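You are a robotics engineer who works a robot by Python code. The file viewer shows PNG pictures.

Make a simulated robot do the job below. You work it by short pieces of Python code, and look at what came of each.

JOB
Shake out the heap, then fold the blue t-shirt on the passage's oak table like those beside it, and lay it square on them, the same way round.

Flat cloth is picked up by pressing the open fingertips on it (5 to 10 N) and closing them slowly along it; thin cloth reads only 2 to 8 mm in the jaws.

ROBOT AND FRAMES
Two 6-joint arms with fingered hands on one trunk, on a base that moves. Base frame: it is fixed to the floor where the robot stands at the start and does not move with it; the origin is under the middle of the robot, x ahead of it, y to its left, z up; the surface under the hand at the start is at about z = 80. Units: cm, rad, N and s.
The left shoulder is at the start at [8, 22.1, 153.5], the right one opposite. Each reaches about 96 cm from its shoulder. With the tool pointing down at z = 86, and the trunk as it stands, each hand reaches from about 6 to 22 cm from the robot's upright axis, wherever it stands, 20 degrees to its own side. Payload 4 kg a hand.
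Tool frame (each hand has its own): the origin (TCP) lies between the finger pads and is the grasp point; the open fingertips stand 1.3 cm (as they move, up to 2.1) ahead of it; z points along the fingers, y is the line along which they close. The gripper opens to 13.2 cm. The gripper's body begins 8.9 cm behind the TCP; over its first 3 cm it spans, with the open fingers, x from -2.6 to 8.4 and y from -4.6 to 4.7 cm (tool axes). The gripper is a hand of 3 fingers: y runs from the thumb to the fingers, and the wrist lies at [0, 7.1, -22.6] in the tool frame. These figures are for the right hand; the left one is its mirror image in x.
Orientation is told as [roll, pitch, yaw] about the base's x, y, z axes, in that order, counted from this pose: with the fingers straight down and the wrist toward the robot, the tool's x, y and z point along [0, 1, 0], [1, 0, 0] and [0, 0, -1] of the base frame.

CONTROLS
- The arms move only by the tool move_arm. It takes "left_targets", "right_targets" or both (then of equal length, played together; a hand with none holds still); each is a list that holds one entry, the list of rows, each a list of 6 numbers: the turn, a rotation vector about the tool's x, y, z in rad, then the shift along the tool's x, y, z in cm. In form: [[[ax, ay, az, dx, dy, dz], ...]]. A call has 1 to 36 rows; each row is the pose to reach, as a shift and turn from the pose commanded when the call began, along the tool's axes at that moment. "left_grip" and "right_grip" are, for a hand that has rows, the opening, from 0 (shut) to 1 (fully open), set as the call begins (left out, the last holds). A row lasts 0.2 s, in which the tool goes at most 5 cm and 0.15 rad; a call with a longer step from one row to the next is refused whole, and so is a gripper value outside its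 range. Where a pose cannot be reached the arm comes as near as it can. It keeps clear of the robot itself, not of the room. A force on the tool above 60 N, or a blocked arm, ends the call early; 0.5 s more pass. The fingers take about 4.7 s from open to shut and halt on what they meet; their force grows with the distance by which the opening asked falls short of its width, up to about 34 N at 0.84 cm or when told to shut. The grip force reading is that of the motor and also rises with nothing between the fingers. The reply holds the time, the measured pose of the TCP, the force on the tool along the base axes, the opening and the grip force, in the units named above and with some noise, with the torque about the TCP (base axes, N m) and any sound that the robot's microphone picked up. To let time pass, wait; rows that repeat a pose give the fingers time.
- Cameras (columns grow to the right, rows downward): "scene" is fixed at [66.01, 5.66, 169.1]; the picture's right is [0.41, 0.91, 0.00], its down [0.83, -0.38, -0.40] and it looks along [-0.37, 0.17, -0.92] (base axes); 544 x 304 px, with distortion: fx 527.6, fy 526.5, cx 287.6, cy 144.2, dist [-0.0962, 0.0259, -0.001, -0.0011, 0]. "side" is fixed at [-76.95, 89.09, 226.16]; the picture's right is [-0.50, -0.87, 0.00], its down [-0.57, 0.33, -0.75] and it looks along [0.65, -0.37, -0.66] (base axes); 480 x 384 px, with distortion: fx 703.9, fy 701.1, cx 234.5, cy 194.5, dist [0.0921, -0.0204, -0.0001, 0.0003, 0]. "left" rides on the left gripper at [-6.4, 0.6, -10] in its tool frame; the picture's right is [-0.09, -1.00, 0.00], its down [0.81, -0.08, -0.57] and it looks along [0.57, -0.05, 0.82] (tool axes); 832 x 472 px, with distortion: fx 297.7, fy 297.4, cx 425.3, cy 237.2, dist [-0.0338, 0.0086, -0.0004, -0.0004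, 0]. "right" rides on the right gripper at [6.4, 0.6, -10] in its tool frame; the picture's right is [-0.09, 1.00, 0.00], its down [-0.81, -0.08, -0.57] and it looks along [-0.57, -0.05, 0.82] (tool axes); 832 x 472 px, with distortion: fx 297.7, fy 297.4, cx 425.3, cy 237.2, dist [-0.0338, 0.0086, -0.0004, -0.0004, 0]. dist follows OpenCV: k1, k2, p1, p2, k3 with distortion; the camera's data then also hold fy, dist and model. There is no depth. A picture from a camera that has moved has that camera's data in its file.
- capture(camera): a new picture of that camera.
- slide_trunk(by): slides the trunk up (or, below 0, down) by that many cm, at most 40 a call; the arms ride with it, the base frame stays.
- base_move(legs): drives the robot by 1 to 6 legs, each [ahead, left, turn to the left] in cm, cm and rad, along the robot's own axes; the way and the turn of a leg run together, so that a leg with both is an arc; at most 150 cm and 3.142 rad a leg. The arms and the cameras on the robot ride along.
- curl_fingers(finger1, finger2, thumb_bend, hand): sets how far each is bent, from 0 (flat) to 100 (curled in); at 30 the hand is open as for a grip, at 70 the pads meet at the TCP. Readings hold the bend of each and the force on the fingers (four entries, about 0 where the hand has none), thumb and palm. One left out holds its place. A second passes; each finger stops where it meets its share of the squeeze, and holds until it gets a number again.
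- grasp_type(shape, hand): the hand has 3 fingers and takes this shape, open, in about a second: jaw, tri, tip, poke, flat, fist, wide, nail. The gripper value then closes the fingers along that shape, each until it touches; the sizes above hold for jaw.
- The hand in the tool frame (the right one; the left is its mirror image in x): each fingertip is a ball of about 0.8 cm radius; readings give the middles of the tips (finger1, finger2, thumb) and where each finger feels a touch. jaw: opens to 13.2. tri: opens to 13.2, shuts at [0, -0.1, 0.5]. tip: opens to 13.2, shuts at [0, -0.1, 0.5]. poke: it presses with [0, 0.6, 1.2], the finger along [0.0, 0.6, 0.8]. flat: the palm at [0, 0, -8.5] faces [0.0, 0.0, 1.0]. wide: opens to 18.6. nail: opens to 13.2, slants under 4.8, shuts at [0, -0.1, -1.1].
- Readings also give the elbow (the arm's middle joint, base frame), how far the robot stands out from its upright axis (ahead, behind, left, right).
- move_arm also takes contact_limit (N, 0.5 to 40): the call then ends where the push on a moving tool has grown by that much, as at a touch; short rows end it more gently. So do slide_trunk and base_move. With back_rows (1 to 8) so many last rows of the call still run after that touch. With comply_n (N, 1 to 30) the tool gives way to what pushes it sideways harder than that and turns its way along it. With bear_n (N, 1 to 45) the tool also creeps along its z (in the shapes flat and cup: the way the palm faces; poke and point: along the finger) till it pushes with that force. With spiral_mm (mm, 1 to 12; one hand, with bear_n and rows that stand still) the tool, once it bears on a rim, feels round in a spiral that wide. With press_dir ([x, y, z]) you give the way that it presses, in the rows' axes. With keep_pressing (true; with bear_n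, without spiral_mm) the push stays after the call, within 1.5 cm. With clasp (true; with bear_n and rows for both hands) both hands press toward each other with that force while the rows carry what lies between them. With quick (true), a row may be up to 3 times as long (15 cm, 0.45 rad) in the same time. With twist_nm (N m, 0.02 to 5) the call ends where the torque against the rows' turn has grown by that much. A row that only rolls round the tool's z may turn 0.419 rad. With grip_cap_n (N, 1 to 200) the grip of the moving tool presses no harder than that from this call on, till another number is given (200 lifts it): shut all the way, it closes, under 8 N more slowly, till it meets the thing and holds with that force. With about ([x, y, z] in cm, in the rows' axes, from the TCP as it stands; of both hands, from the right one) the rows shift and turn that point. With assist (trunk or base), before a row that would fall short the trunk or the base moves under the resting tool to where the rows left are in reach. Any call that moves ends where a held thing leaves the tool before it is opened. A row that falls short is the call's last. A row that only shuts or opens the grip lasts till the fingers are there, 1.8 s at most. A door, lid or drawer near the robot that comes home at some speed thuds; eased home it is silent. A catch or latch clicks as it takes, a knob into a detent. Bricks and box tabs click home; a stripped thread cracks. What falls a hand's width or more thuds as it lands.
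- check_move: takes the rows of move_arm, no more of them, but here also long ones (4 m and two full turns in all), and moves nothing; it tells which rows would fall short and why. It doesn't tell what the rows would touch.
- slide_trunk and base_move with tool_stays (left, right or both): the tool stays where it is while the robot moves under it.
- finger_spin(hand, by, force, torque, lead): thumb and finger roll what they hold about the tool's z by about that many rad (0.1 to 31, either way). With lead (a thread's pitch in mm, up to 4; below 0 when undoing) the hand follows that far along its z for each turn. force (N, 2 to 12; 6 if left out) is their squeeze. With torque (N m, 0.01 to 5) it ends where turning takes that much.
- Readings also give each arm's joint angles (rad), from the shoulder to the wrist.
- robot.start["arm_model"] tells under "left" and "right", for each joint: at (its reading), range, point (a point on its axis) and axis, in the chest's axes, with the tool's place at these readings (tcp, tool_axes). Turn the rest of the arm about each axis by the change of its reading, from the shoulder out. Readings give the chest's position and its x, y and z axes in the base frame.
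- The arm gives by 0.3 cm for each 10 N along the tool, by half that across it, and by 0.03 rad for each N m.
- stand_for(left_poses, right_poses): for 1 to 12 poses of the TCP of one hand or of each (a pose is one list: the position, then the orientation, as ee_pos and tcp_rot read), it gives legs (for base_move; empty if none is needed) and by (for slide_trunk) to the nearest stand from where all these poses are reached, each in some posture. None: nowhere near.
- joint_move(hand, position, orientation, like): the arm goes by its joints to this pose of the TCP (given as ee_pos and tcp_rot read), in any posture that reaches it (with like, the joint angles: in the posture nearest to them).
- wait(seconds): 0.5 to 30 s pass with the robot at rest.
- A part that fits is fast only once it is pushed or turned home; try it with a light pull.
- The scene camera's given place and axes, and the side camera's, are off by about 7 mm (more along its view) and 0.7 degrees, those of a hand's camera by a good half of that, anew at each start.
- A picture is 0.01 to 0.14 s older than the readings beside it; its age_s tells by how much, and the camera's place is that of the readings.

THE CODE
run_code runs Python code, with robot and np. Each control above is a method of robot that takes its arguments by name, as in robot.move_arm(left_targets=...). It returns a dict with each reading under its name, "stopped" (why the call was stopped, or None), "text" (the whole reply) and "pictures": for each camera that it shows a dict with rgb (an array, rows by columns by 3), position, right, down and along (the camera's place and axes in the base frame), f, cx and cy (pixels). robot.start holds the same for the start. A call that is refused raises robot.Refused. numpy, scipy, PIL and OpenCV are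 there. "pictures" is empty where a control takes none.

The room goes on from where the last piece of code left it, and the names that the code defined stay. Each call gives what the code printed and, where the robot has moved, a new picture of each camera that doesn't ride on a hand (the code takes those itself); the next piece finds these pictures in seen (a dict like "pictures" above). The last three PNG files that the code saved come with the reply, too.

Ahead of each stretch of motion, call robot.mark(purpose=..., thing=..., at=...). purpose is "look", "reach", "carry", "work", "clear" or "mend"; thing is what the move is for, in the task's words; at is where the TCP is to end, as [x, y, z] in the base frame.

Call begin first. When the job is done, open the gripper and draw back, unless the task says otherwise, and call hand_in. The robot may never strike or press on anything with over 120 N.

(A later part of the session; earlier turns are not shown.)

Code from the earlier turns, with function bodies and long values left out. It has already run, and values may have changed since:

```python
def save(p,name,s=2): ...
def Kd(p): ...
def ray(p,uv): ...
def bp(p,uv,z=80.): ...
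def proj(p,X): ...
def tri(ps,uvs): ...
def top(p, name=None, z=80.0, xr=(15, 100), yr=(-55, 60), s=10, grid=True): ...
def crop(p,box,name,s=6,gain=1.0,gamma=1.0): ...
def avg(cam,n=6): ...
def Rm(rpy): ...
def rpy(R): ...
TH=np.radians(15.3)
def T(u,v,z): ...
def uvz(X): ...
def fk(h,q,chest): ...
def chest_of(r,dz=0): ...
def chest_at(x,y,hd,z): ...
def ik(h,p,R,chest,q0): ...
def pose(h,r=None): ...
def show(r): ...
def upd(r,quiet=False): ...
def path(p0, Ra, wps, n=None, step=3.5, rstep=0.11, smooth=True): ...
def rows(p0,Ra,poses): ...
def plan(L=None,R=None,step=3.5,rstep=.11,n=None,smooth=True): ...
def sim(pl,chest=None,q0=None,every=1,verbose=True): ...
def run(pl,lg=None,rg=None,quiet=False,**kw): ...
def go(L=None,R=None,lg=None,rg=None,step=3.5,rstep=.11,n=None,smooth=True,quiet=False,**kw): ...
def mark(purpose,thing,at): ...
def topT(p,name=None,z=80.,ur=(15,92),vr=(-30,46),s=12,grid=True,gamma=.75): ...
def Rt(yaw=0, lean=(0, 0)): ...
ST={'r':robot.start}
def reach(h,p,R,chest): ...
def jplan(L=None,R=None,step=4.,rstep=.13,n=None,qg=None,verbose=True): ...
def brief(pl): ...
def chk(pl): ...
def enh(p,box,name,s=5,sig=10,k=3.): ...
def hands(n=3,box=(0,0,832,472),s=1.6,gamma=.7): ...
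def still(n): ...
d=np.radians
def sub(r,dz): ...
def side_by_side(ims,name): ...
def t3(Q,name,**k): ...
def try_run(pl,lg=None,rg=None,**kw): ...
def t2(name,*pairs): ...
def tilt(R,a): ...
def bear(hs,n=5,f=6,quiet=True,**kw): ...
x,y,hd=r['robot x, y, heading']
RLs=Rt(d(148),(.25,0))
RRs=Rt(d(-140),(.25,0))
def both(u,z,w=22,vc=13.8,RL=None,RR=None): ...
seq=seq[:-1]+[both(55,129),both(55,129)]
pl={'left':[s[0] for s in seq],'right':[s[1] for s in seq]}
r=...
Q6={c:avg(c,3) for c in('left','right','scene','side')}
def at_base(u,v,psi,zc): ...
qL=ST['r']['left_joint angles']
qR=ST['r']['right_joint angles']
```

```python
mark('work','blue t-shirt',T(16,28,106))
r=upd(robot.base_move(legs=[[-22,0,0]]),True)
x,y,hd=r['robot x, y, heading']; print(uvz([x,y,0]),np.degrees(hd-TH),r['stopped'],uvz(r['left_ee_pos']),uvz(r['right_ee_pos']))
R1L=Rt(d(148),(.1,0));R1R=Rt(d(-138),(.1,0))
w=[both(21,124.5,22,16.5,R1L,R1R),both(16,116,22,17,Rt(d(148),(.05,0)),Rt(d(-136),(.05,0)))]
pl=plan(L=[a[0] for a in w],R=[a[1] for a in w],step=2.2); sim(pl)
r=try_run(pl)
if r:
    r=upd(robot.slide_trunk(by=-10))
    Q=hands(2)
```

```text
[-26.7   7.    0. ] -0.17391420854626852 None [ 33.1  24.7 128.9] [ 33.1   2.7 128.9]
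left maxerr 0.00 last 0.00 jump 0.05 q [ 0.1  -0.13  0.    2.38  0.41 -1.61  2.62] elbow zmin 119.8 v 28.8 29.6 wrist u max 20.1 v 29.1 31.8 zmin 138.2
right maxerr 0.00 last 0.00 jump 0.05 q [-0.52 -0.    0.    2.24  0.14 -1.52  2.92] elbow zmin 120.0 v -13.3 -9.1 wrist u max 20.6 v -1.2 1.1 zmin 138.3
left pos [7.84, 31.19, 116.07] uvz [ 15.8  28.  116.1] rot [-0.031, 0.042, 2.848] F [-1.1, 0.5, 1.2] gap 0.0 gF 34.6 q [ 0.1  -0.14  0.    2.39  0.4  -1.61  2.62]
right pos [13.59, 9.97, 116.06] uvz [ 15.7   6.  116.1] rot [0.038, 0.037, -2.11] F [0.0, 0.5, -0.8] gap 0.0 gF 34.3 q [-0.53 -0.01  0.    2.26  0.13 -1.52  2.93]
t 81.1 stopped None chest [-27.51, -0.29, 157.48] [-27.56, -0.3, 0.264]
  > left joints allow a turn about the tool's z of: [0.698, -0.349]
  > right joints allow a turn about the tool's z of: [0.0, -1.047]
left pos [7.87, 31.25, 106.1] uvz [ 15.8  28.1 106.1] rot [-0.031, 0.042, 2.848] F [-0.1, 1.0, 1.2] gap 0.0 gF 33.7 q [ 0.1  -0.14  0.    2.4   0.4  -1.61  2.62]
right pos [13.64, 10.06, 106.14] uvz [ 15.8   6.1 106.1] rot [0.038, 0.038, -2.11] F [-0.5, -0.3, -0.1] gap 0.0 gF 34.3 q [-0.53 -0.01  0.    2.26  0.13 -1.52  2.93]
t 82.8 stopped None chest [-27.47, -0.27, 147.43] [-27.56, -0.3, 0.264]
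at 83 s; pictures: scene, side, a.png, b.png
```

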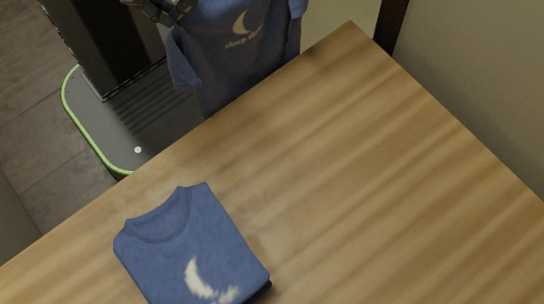

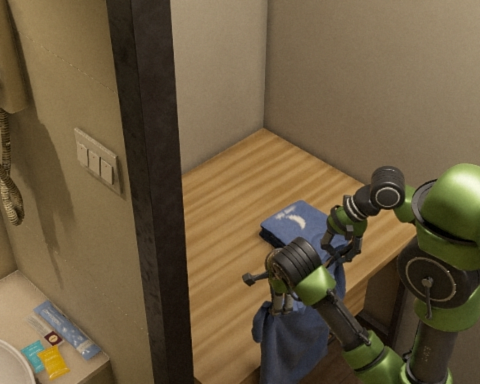

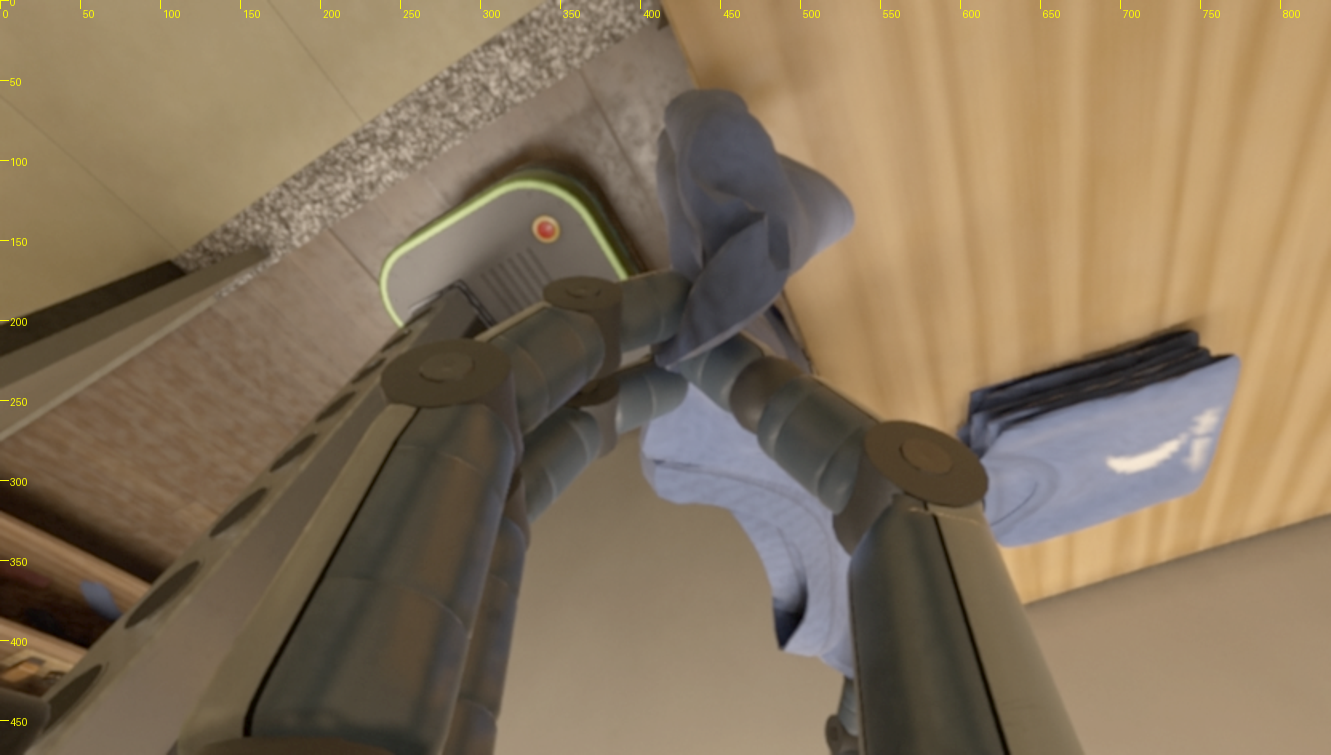

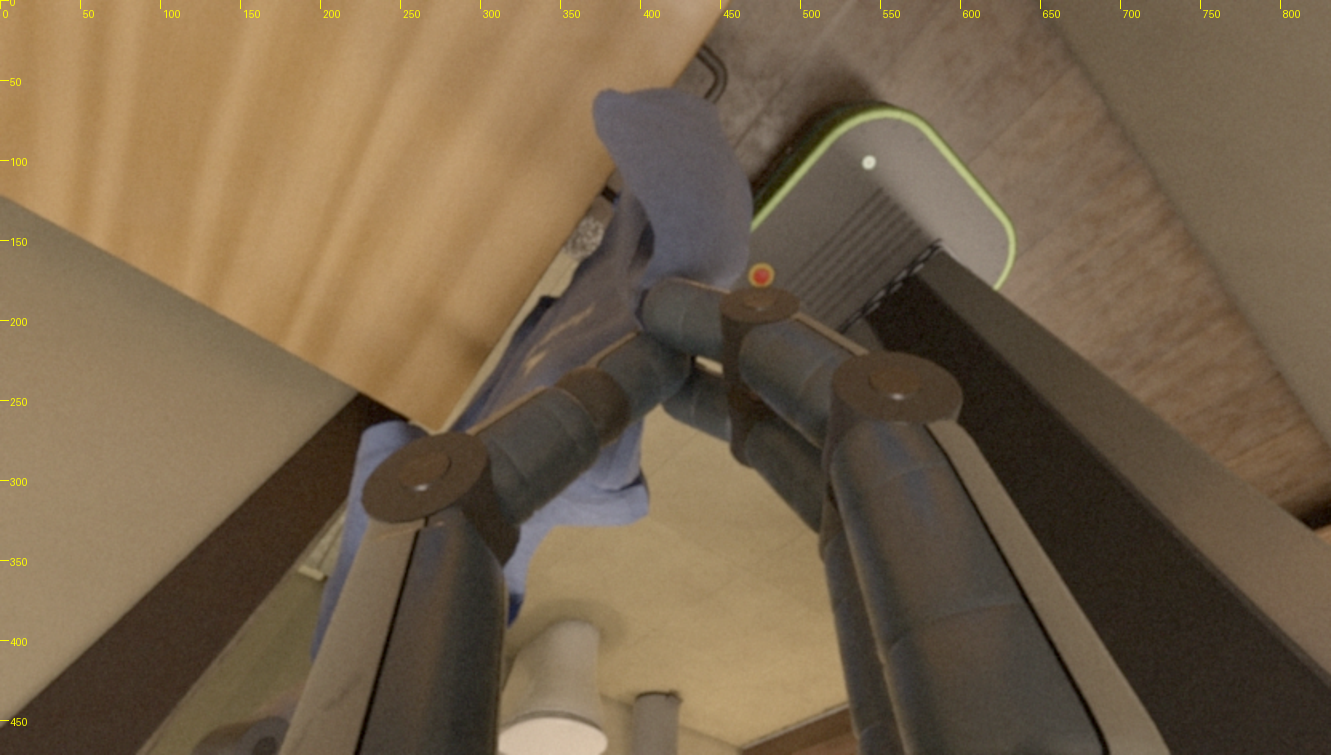

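```python
mark('work','blue t-shirt',T(43,28,106))
r=upd(robot.base_move(legs=[[27.5,0,0]]))
x,y,hd=r['robot x, y, heading']; print(uvz([x,y,0]),np.degrees(hd-TH))
Q=hands(2); topT(avg('scene',3),'c.png',z=80.5)
```

```text
left pos [34.65, 38.52, 106.02] uvz [ 43.6  28.  106. ] rot [-0.03, 0.04, 2.848] F [-0.7, 0.8, 1.7] gap 0.0 gF 33.8 q [ 0.1  -0.14  0.    2.39  0.4  -1.61  2.62]
right pos [40.44, 17.32, 106.03] uvz [ 43.6   6.  106. ] rot [0.038, 0.037, -2.11] F [-0.6, 0.0, -0.5] gap 0.0 gF 34.5 q [-0.52 -0.01  0.    2.26  0.13 -1.52  2.93]
t 85.7 stopped None chest [-0.69, 7.05, 147.44] [-1.27, 7.02, 0.268]
[0.6 7.1 0. ] 0.05526890950606096
at 87 s; pictures: scene, side, a.png, b.png, c.png
```

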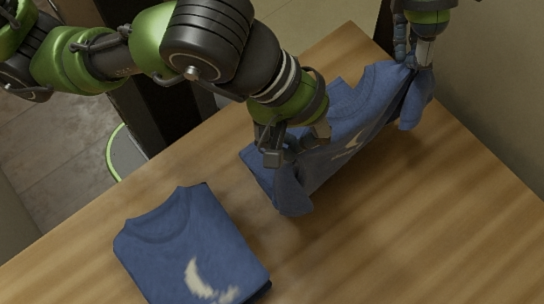

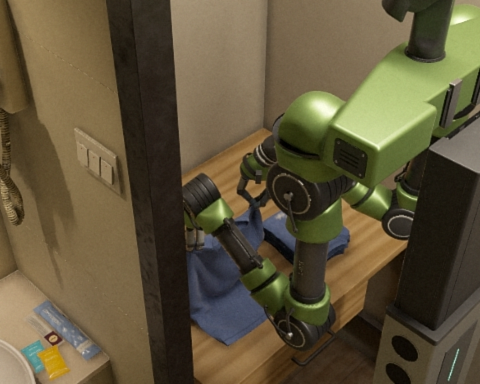

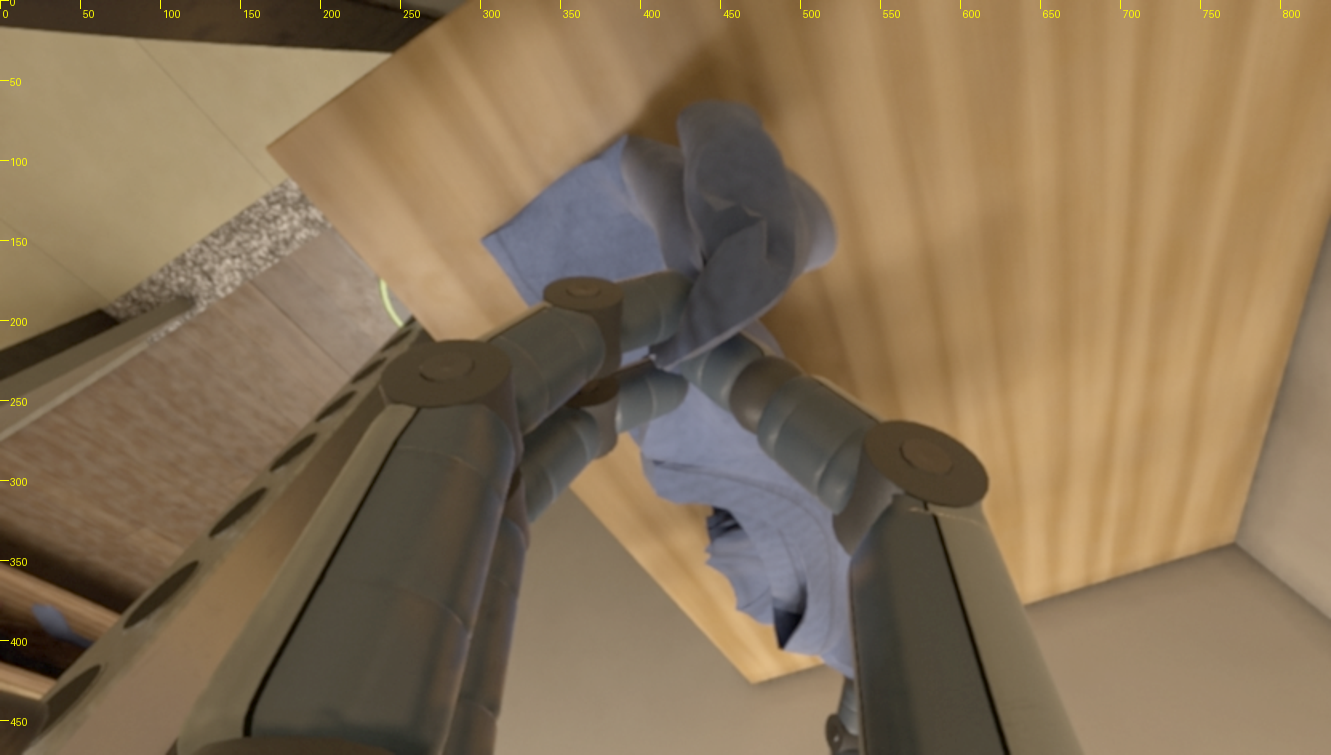

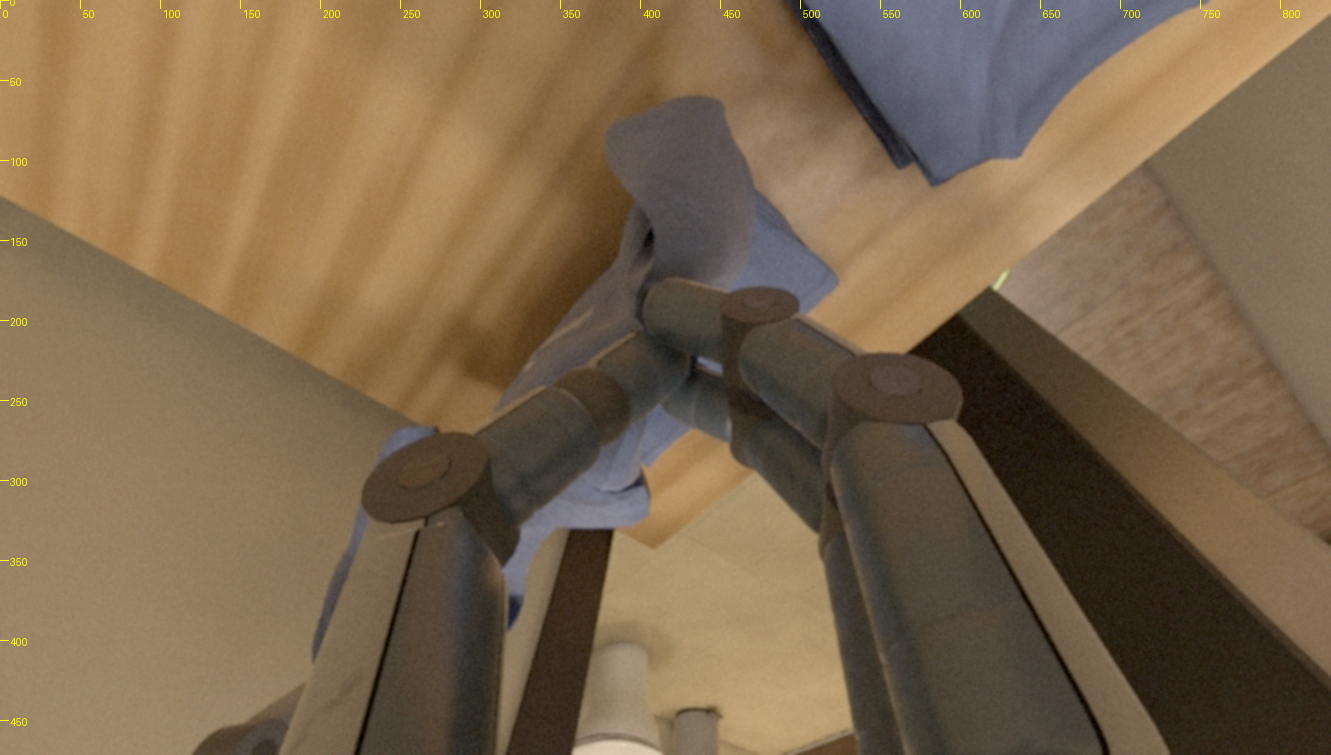

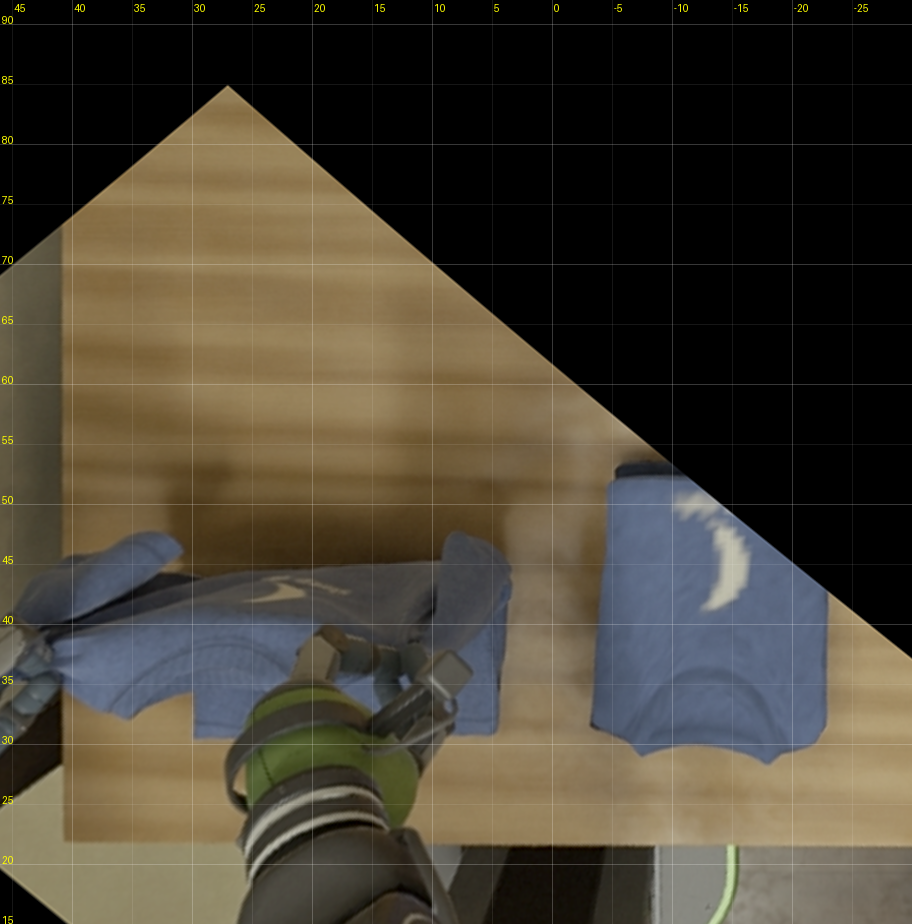

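```python
w=[both(52,98,22.2,16.5,Rt(d(154),(.05,0)),Rt(d(-141),(.05,0))),both(60.5,90,22.4,16,Rt(d(160),(.05,0)),Rt(d(-147),(.08,0)))]
pl=plan(L=[a[0] for a in w],R=[a[1] for a in w],step=2.2); sim(pl)
mark('work','blue t-shirt',T(60.5,27,90))
r=try_run(pl)
if r: Q=hands(2); crop(avg('scene',3),(230,60,544,304),'c.png',4,gamma=.7)
```

```text
left maxerr 0.00 last 0.00 jump 0.08 q [ 0.02  0.16  0.    1.55  0.27 -1.02  2.71] elbow zmin 109.8 v 28.9 29.1 wrist u max 52.7 v 29.6 31.5 zmin 112.2
right maxerr 0.00 last 0.00 jump 0.08 q [-0.35  0.24  0.    1.44  0.15 -0.93  2.86] elbow zmin 110.0 v -13.2 -10.9 wrist u max 52.8 v 0.9 1.1 zmin 112.0
left pos [51.08, 42.24, 90.08] uvz [60.4 27.3 90.1] rot [-0.017, 0.052, 3.054] F [-0.4, 0.4, 0.8] gap 0.0 gF 34.2 q [ 0.02  0.14  0.    1.58  0.28 -1.02  2.7 ]
right pos [57.04, 20.64, 90.01] uvz [60.5  4.9 90. ] rot [0.042, 0.065, -2.297] F [-0.7, 0.5, -0.7] gap 0.0 gF 33.6 q [-0.35  0.23  0.    1.46  0.15 -0.94  2.86]
t 91.1 stopped None chest [-0.71, 7.04, 147.44] [-1.28, 7.02, 0.268]
  > left joints allow a turn about the tool's z of: [1.92, -0.175]
  > right joints allow a turn about the tool's z of: [0.0, -2.269]
at 91 s; pictures: scene, side, a.png, b.png, c.png
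```

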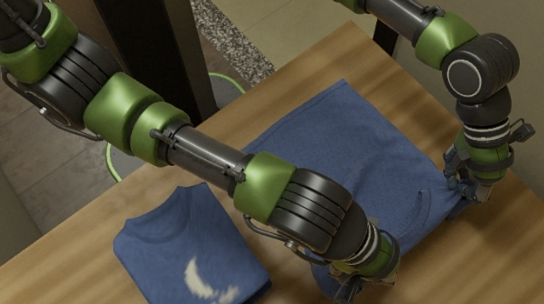

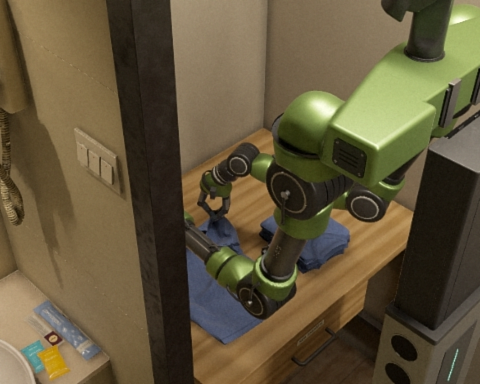

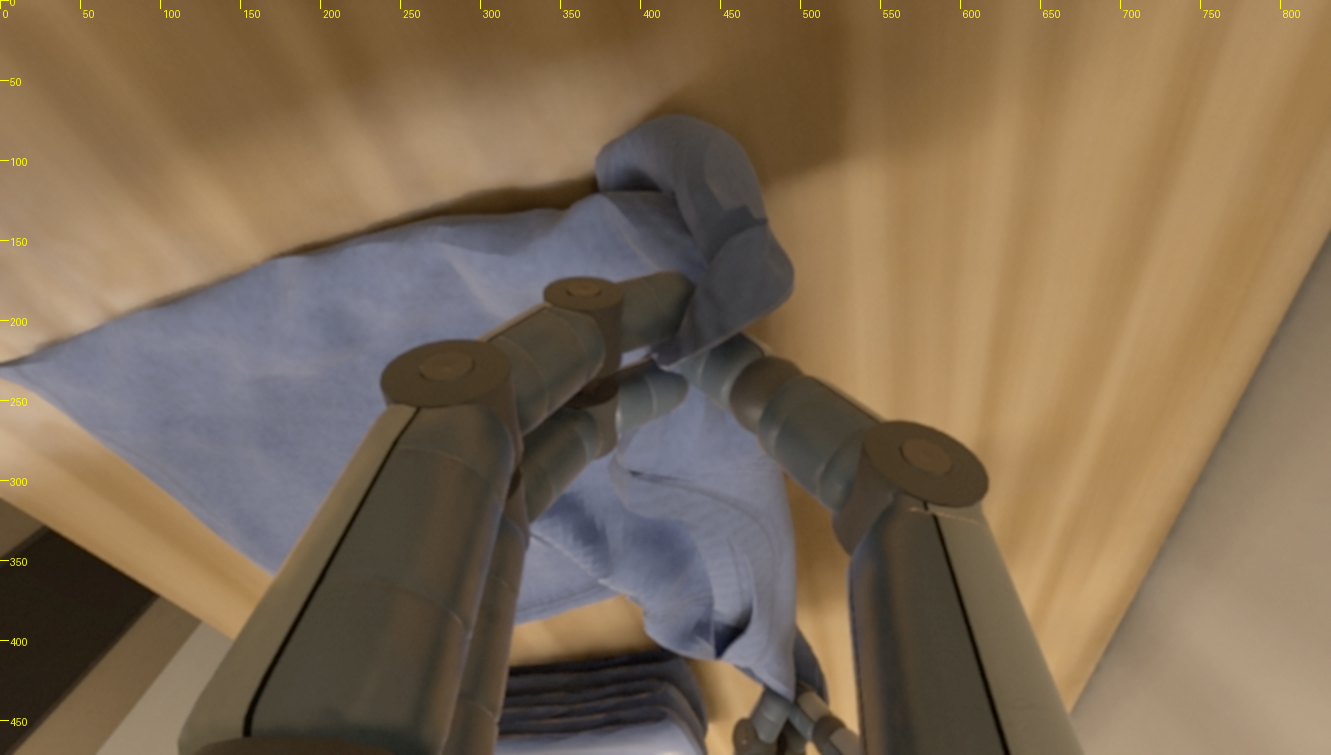

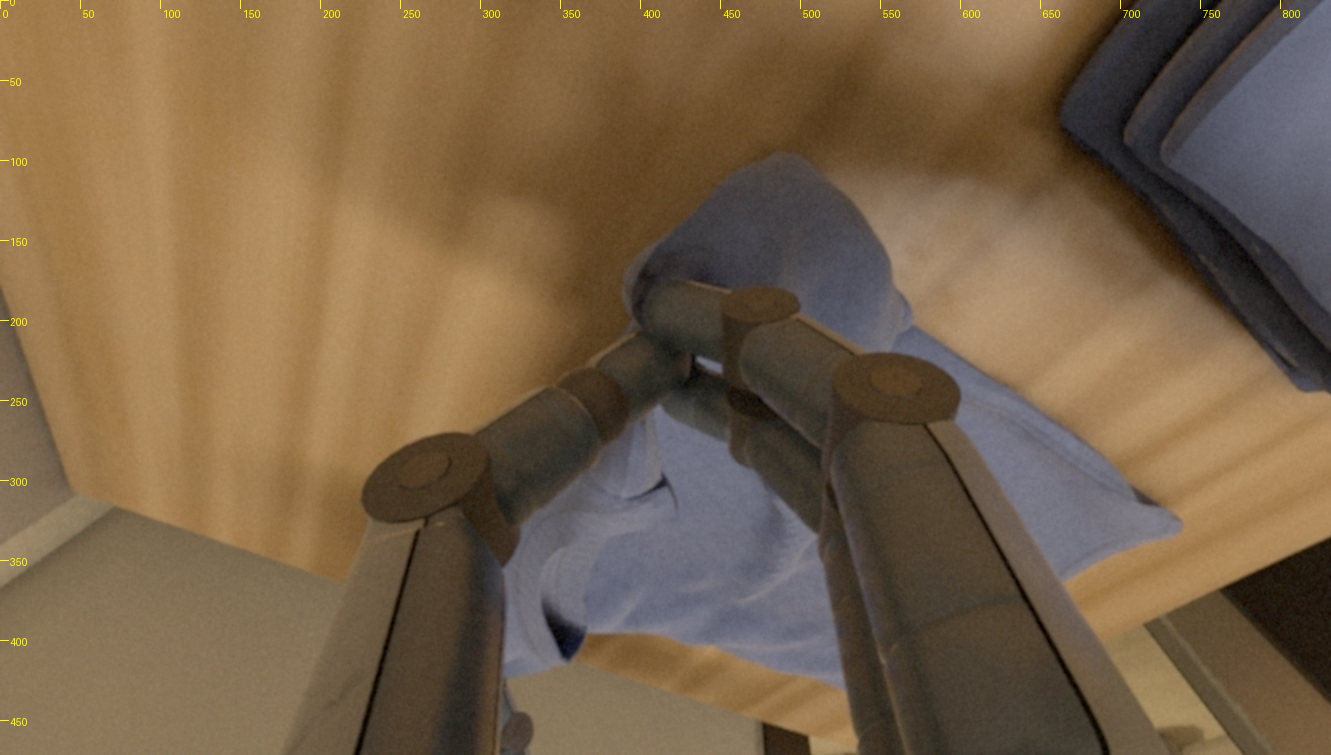

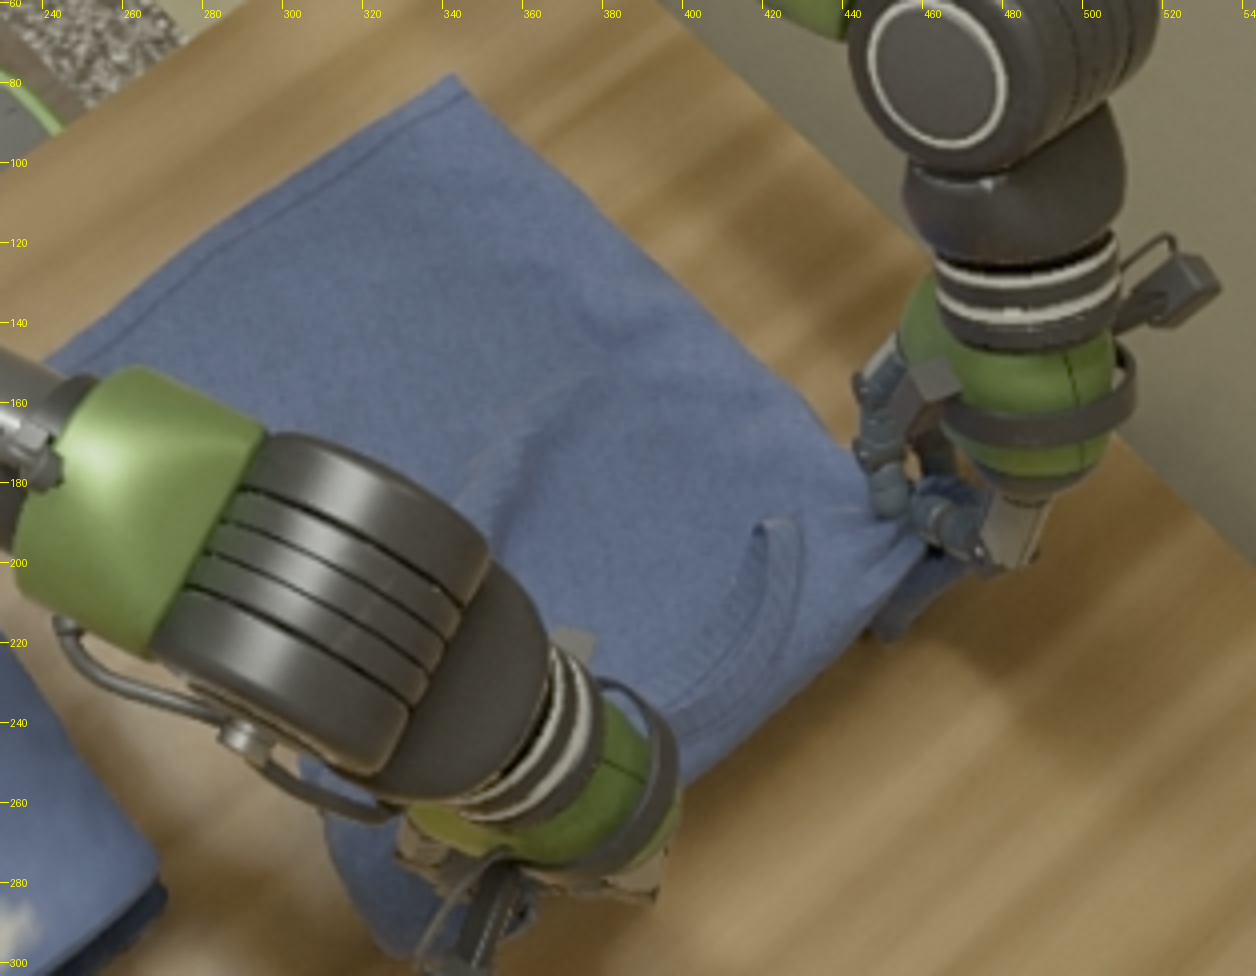

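```python
w=[both(65,86,22.2,14.3,Rt(d(165),(0,0)),Rt(d(-150),(.05,0))),both(69,83,21.6,13.8,Rt(d(168),(0,0)),Rt(d(-152),(.08,0)))]
pl=plan(L=[a[0] for a in w],R=[a[1] for a in w],step=1.8); sim(pl)
mark('work','blue t-shirt',T(69,24.6,83))
r=try_run(pl)
if r: Q=hands(2); topT(avg('scene',3),'c.png',z=80.5)
```

```text
left maxerr 0.00 last 0.00 jump 0.11 q [-0.05  0.48  0.    0.89  0.16 -0.69  2.9 ] elbow zmin 111.3 v 27.8 29.0 wrist u max 62.1 v 26.1 29.1 zmin 105.6
right maxerr 0.00 last 0.00 jump 0.11 q [-0.28  0.53  0.    0.8   0.22 -0.57  2.78] elbow zmin 112.3 v -10.8 -9.2 wrist u max 61.0 v -0.5 0.6 zmin 105.0
left pos [60.1, 41.95, 83.0] uvz [69.  24.6 83. ] rot [0.0, -0.004, -3.077] F [-1.1, 0.4, 1.7] gap 0.0 gF 34.2 q [-0.06  0.46  0.    0.93  0.14 -0.71  2.92]
right pos [65.84, 21.06, 83.05] uvz [69.1  2.9 83. ] rot [0.038, 0.073, -2.386] F [-0.7, 0.2, -0.4] gap 0.0 gF 34.1 q [-0.28  0.5   0.    0.85  0.21 -0.59  2.79]
t 93.3 stopped None chest [-0.58, 7.05, 147.44] [-1.28, 7.02, 0.268]
  > left joints allow a turn about the tool's z of: [1.047, 0.0]
  > right joints allow a turn about the tool's z of: [0.0, -0.873]
at 94 s; pictures: scene, side, a.png, b.png, c.png
```

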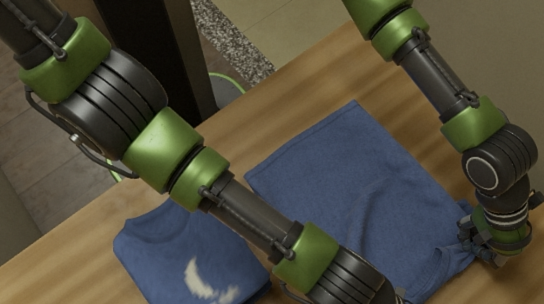

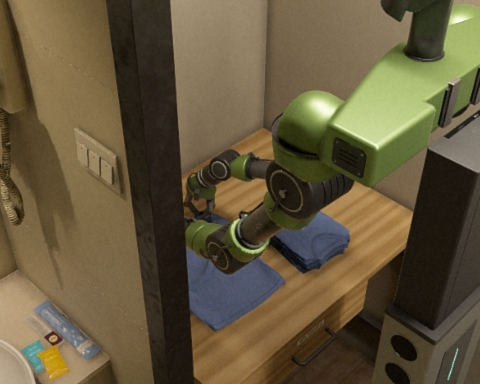

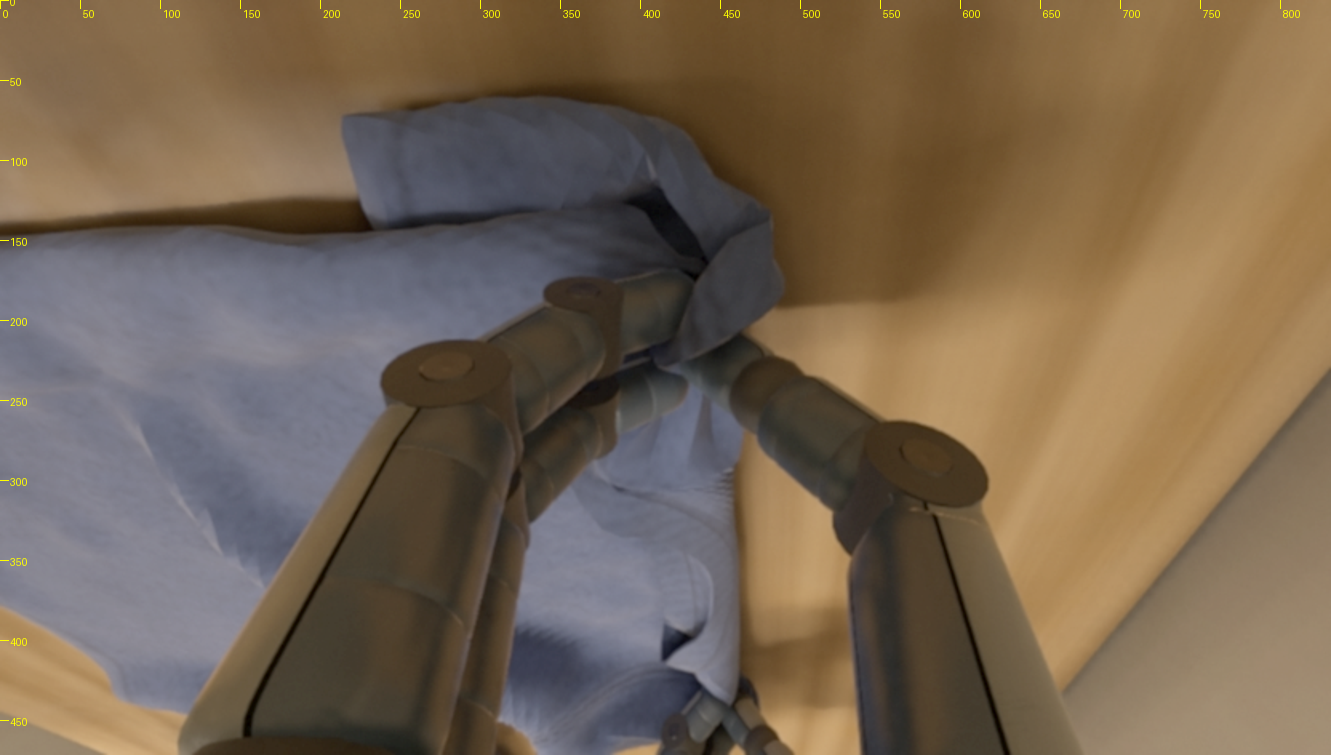

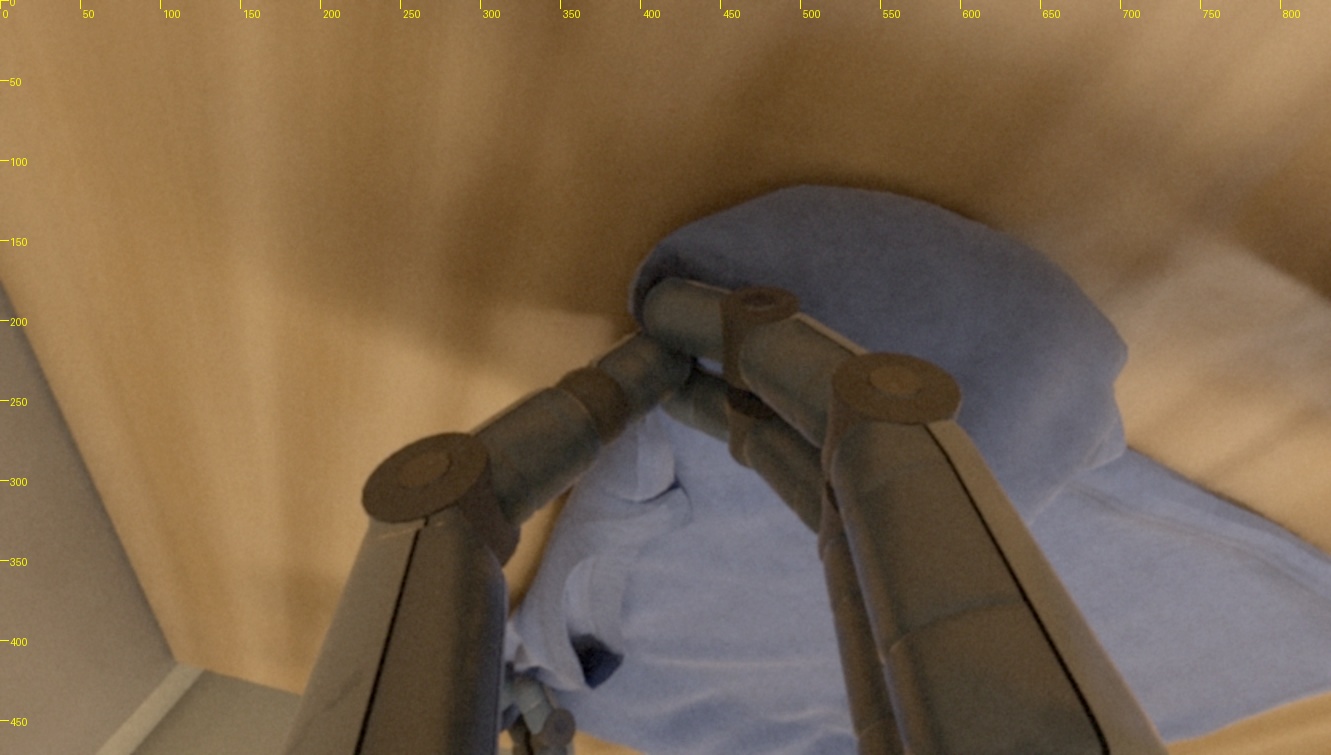

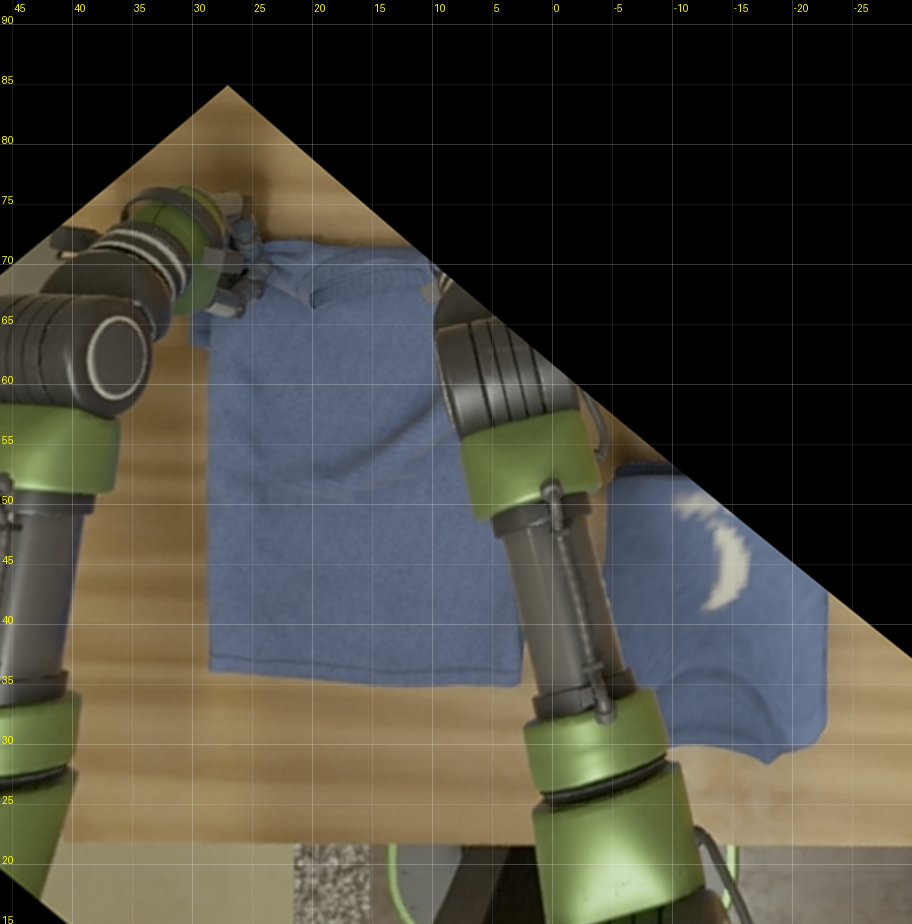

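```python
mark('clear','blue t-shirt',T(66,25,100))
r=upd(robot.move_arm(left_targets=still(1),right_targets=still(1),left_grip=.25,right_grip=.25),True)
pl=plan(L=[(T(69.5,24.8,88),Rt(d(165))),(T(67,26,101),Rt(d(135)))],R=[(T(69.5,2.7,88),Rt(d(-150),(.08,0))),(T(68,1,101),Rt(d(-125),(.05,0)))],step=3); sim(pl)
r=try_run(pl,lg=.5,rg=.5)
if r:
    Q=hands(4); Q['scene']=avg('scene',4); topT(Q['scene'],'c.png',z=80.5)
```

```text
left maxerr 0.00 last 0.00 jump 0.10 q [ 0.04  0.45  0.    1.46  0.5  -1.42  2.37] elbow zmin 115.4 v 28.0 29.7 wrist u max 62.9 v 26.3 31.0 zmin 108.0
right maxerr 0.00 last 0.00 jump 0.10 q [-0.19  0.5   0.    1.38  0.47 -1.32  2.37] elbow zmin 116.0 v -11.2 -9.5 wrist u max 62.8 v -4.8 -0.6 zmin 107.3
left pos [57.75, 42.75, 101.04] uvz [ 67.  26. 101.] rot [-0.002, 0.0, 2.621] F [-1.2, 1.3, 0.9] gap 6.55 gF 0.1 q [ 0.04  0.44  0.    1.49  0.5  -1.43  2.37]
right pos [65.36, 18.94, 101.05] uvz [ 68.   1. 101.] rot [0.044, 0.03, -1.908] F [-0.2, -0.2, -0.4] gap 6.55 gF 0.2 q [-0.19  0.49  0.    1.41  0.47 -1.33  2.37]
t 97.3 stopped None chest [-0.58, 7.07, 147.44] [-1.28, 7.02, 0.268]
  > left joints allow a turn about the tool's z of: [1.047, -0.524]
  > right joints allow a turn about the tool's z of: [0.524, -1.396]
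at 97 s; pictures: scene, side, a.png, b.png, c.png
```

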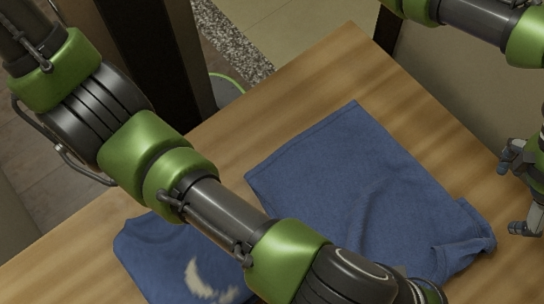

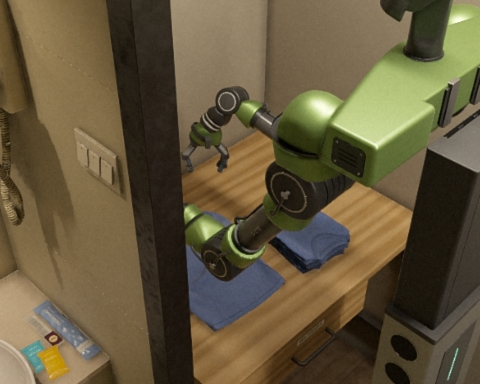

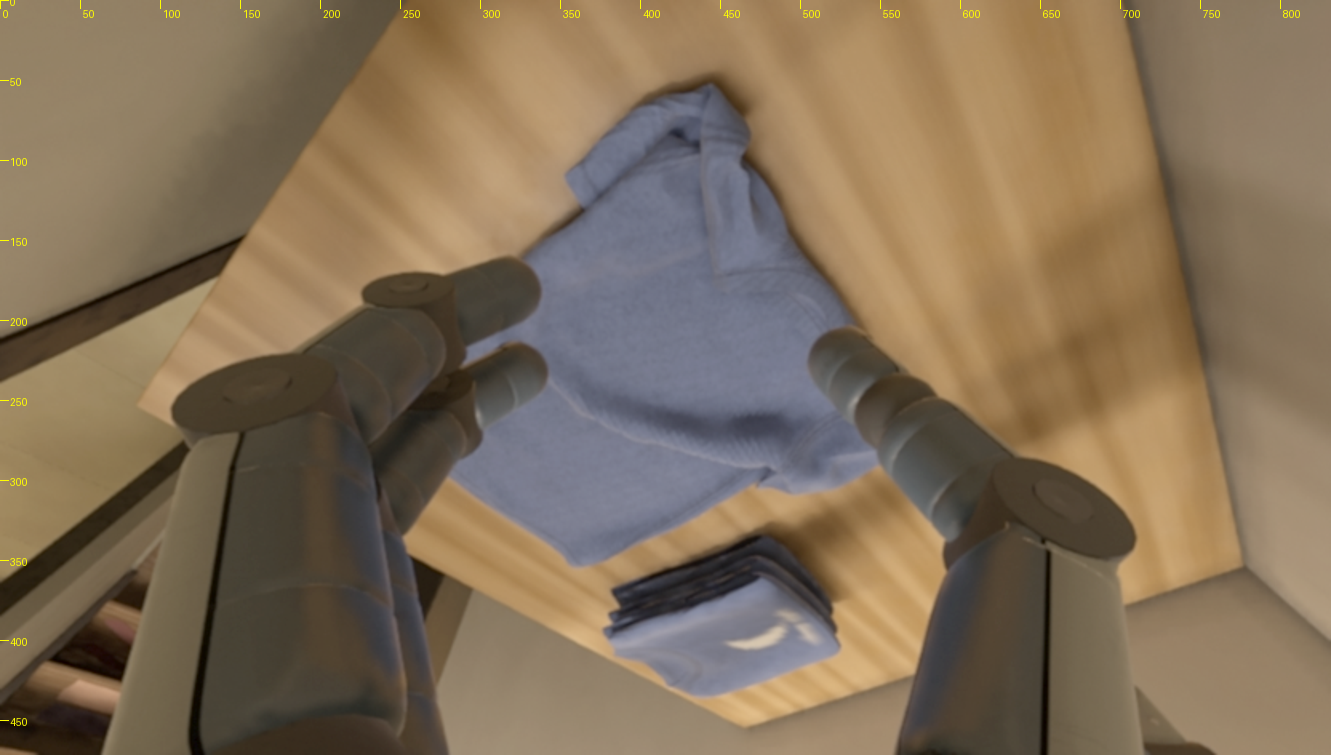

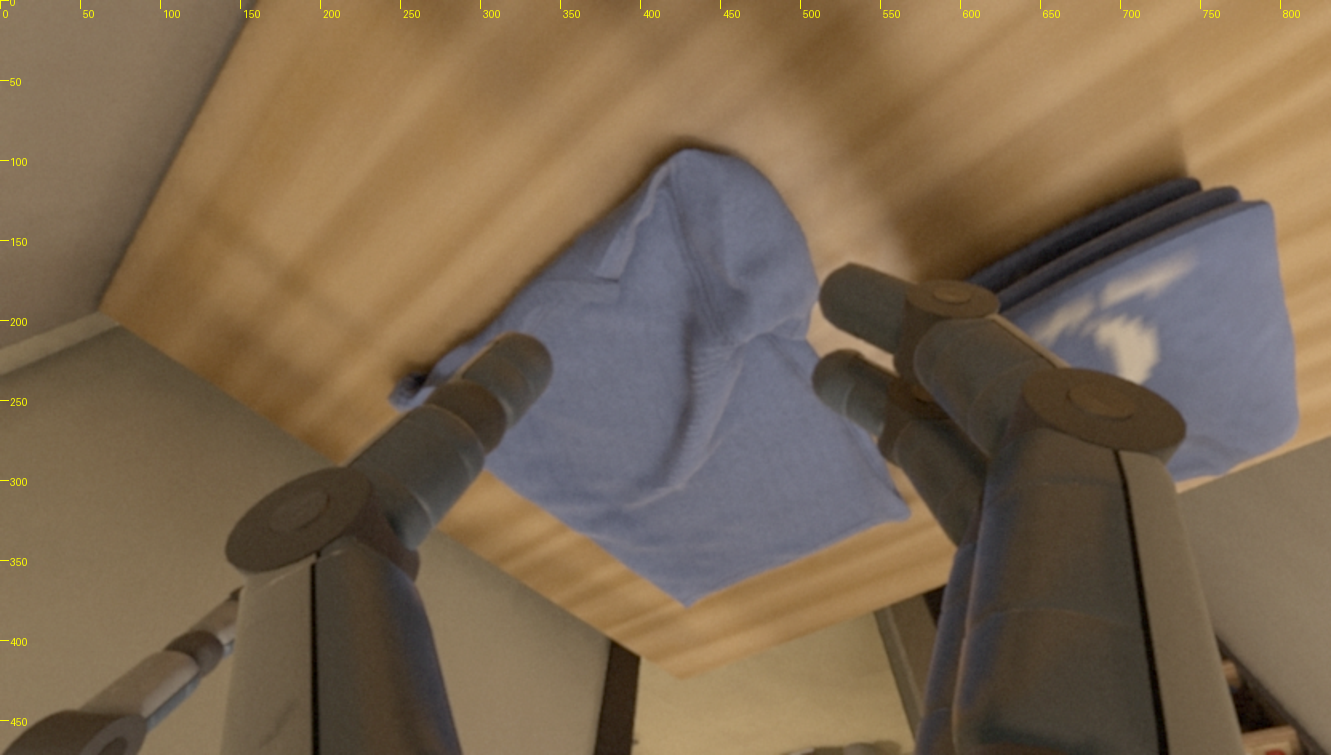

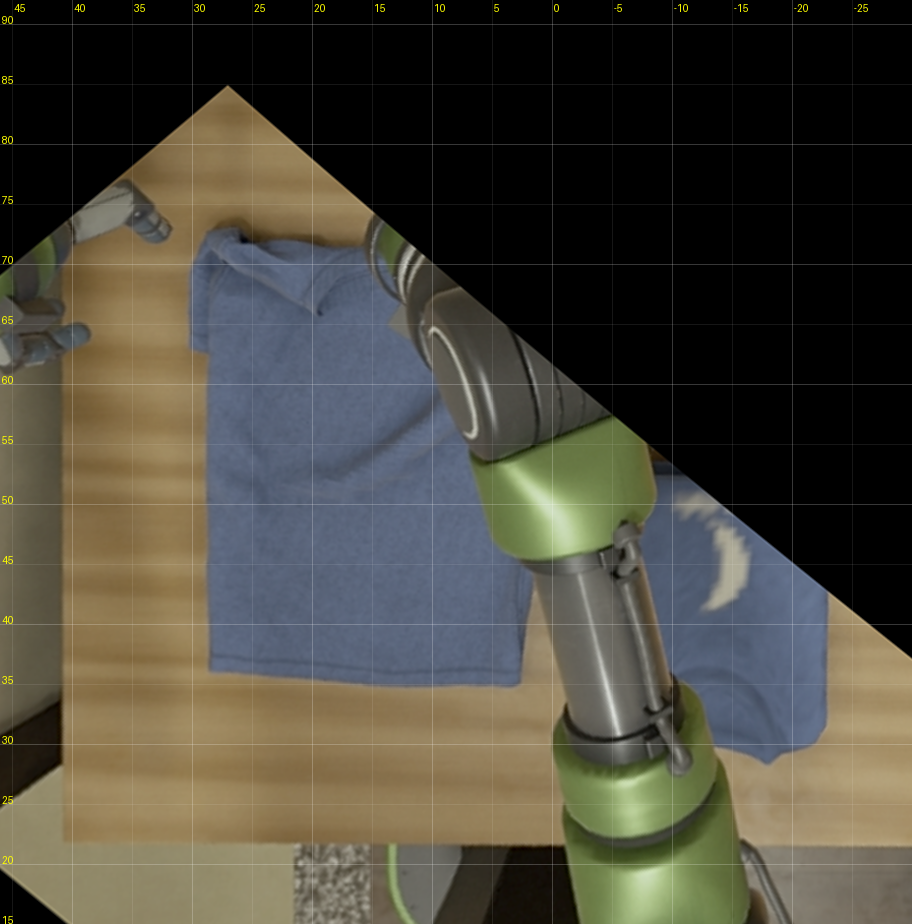

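```python
Q7={c:avg(c,12) for c in('left','right','scene')}
topT(Q7['left'],'a.png',z=81.3,ur=(28,78),vr=(-8,36),s=22,gamma=.7)
topT(Q7['right'],'b.png',z=81.3,ur=(28,78),vr=(-8,36),s=22,gamma=.65)
side_by_side([crop(Q7['left'],(340,40,560,240),None,3.6,gamma=.8,gain=1.2),crop(Q7['right'],(320,80,540,280),None,3.6,gamma=.8,gain=1.3)],'c.png')
```

```text
at 97 s; pictures: a.png, b.png, c.png
```

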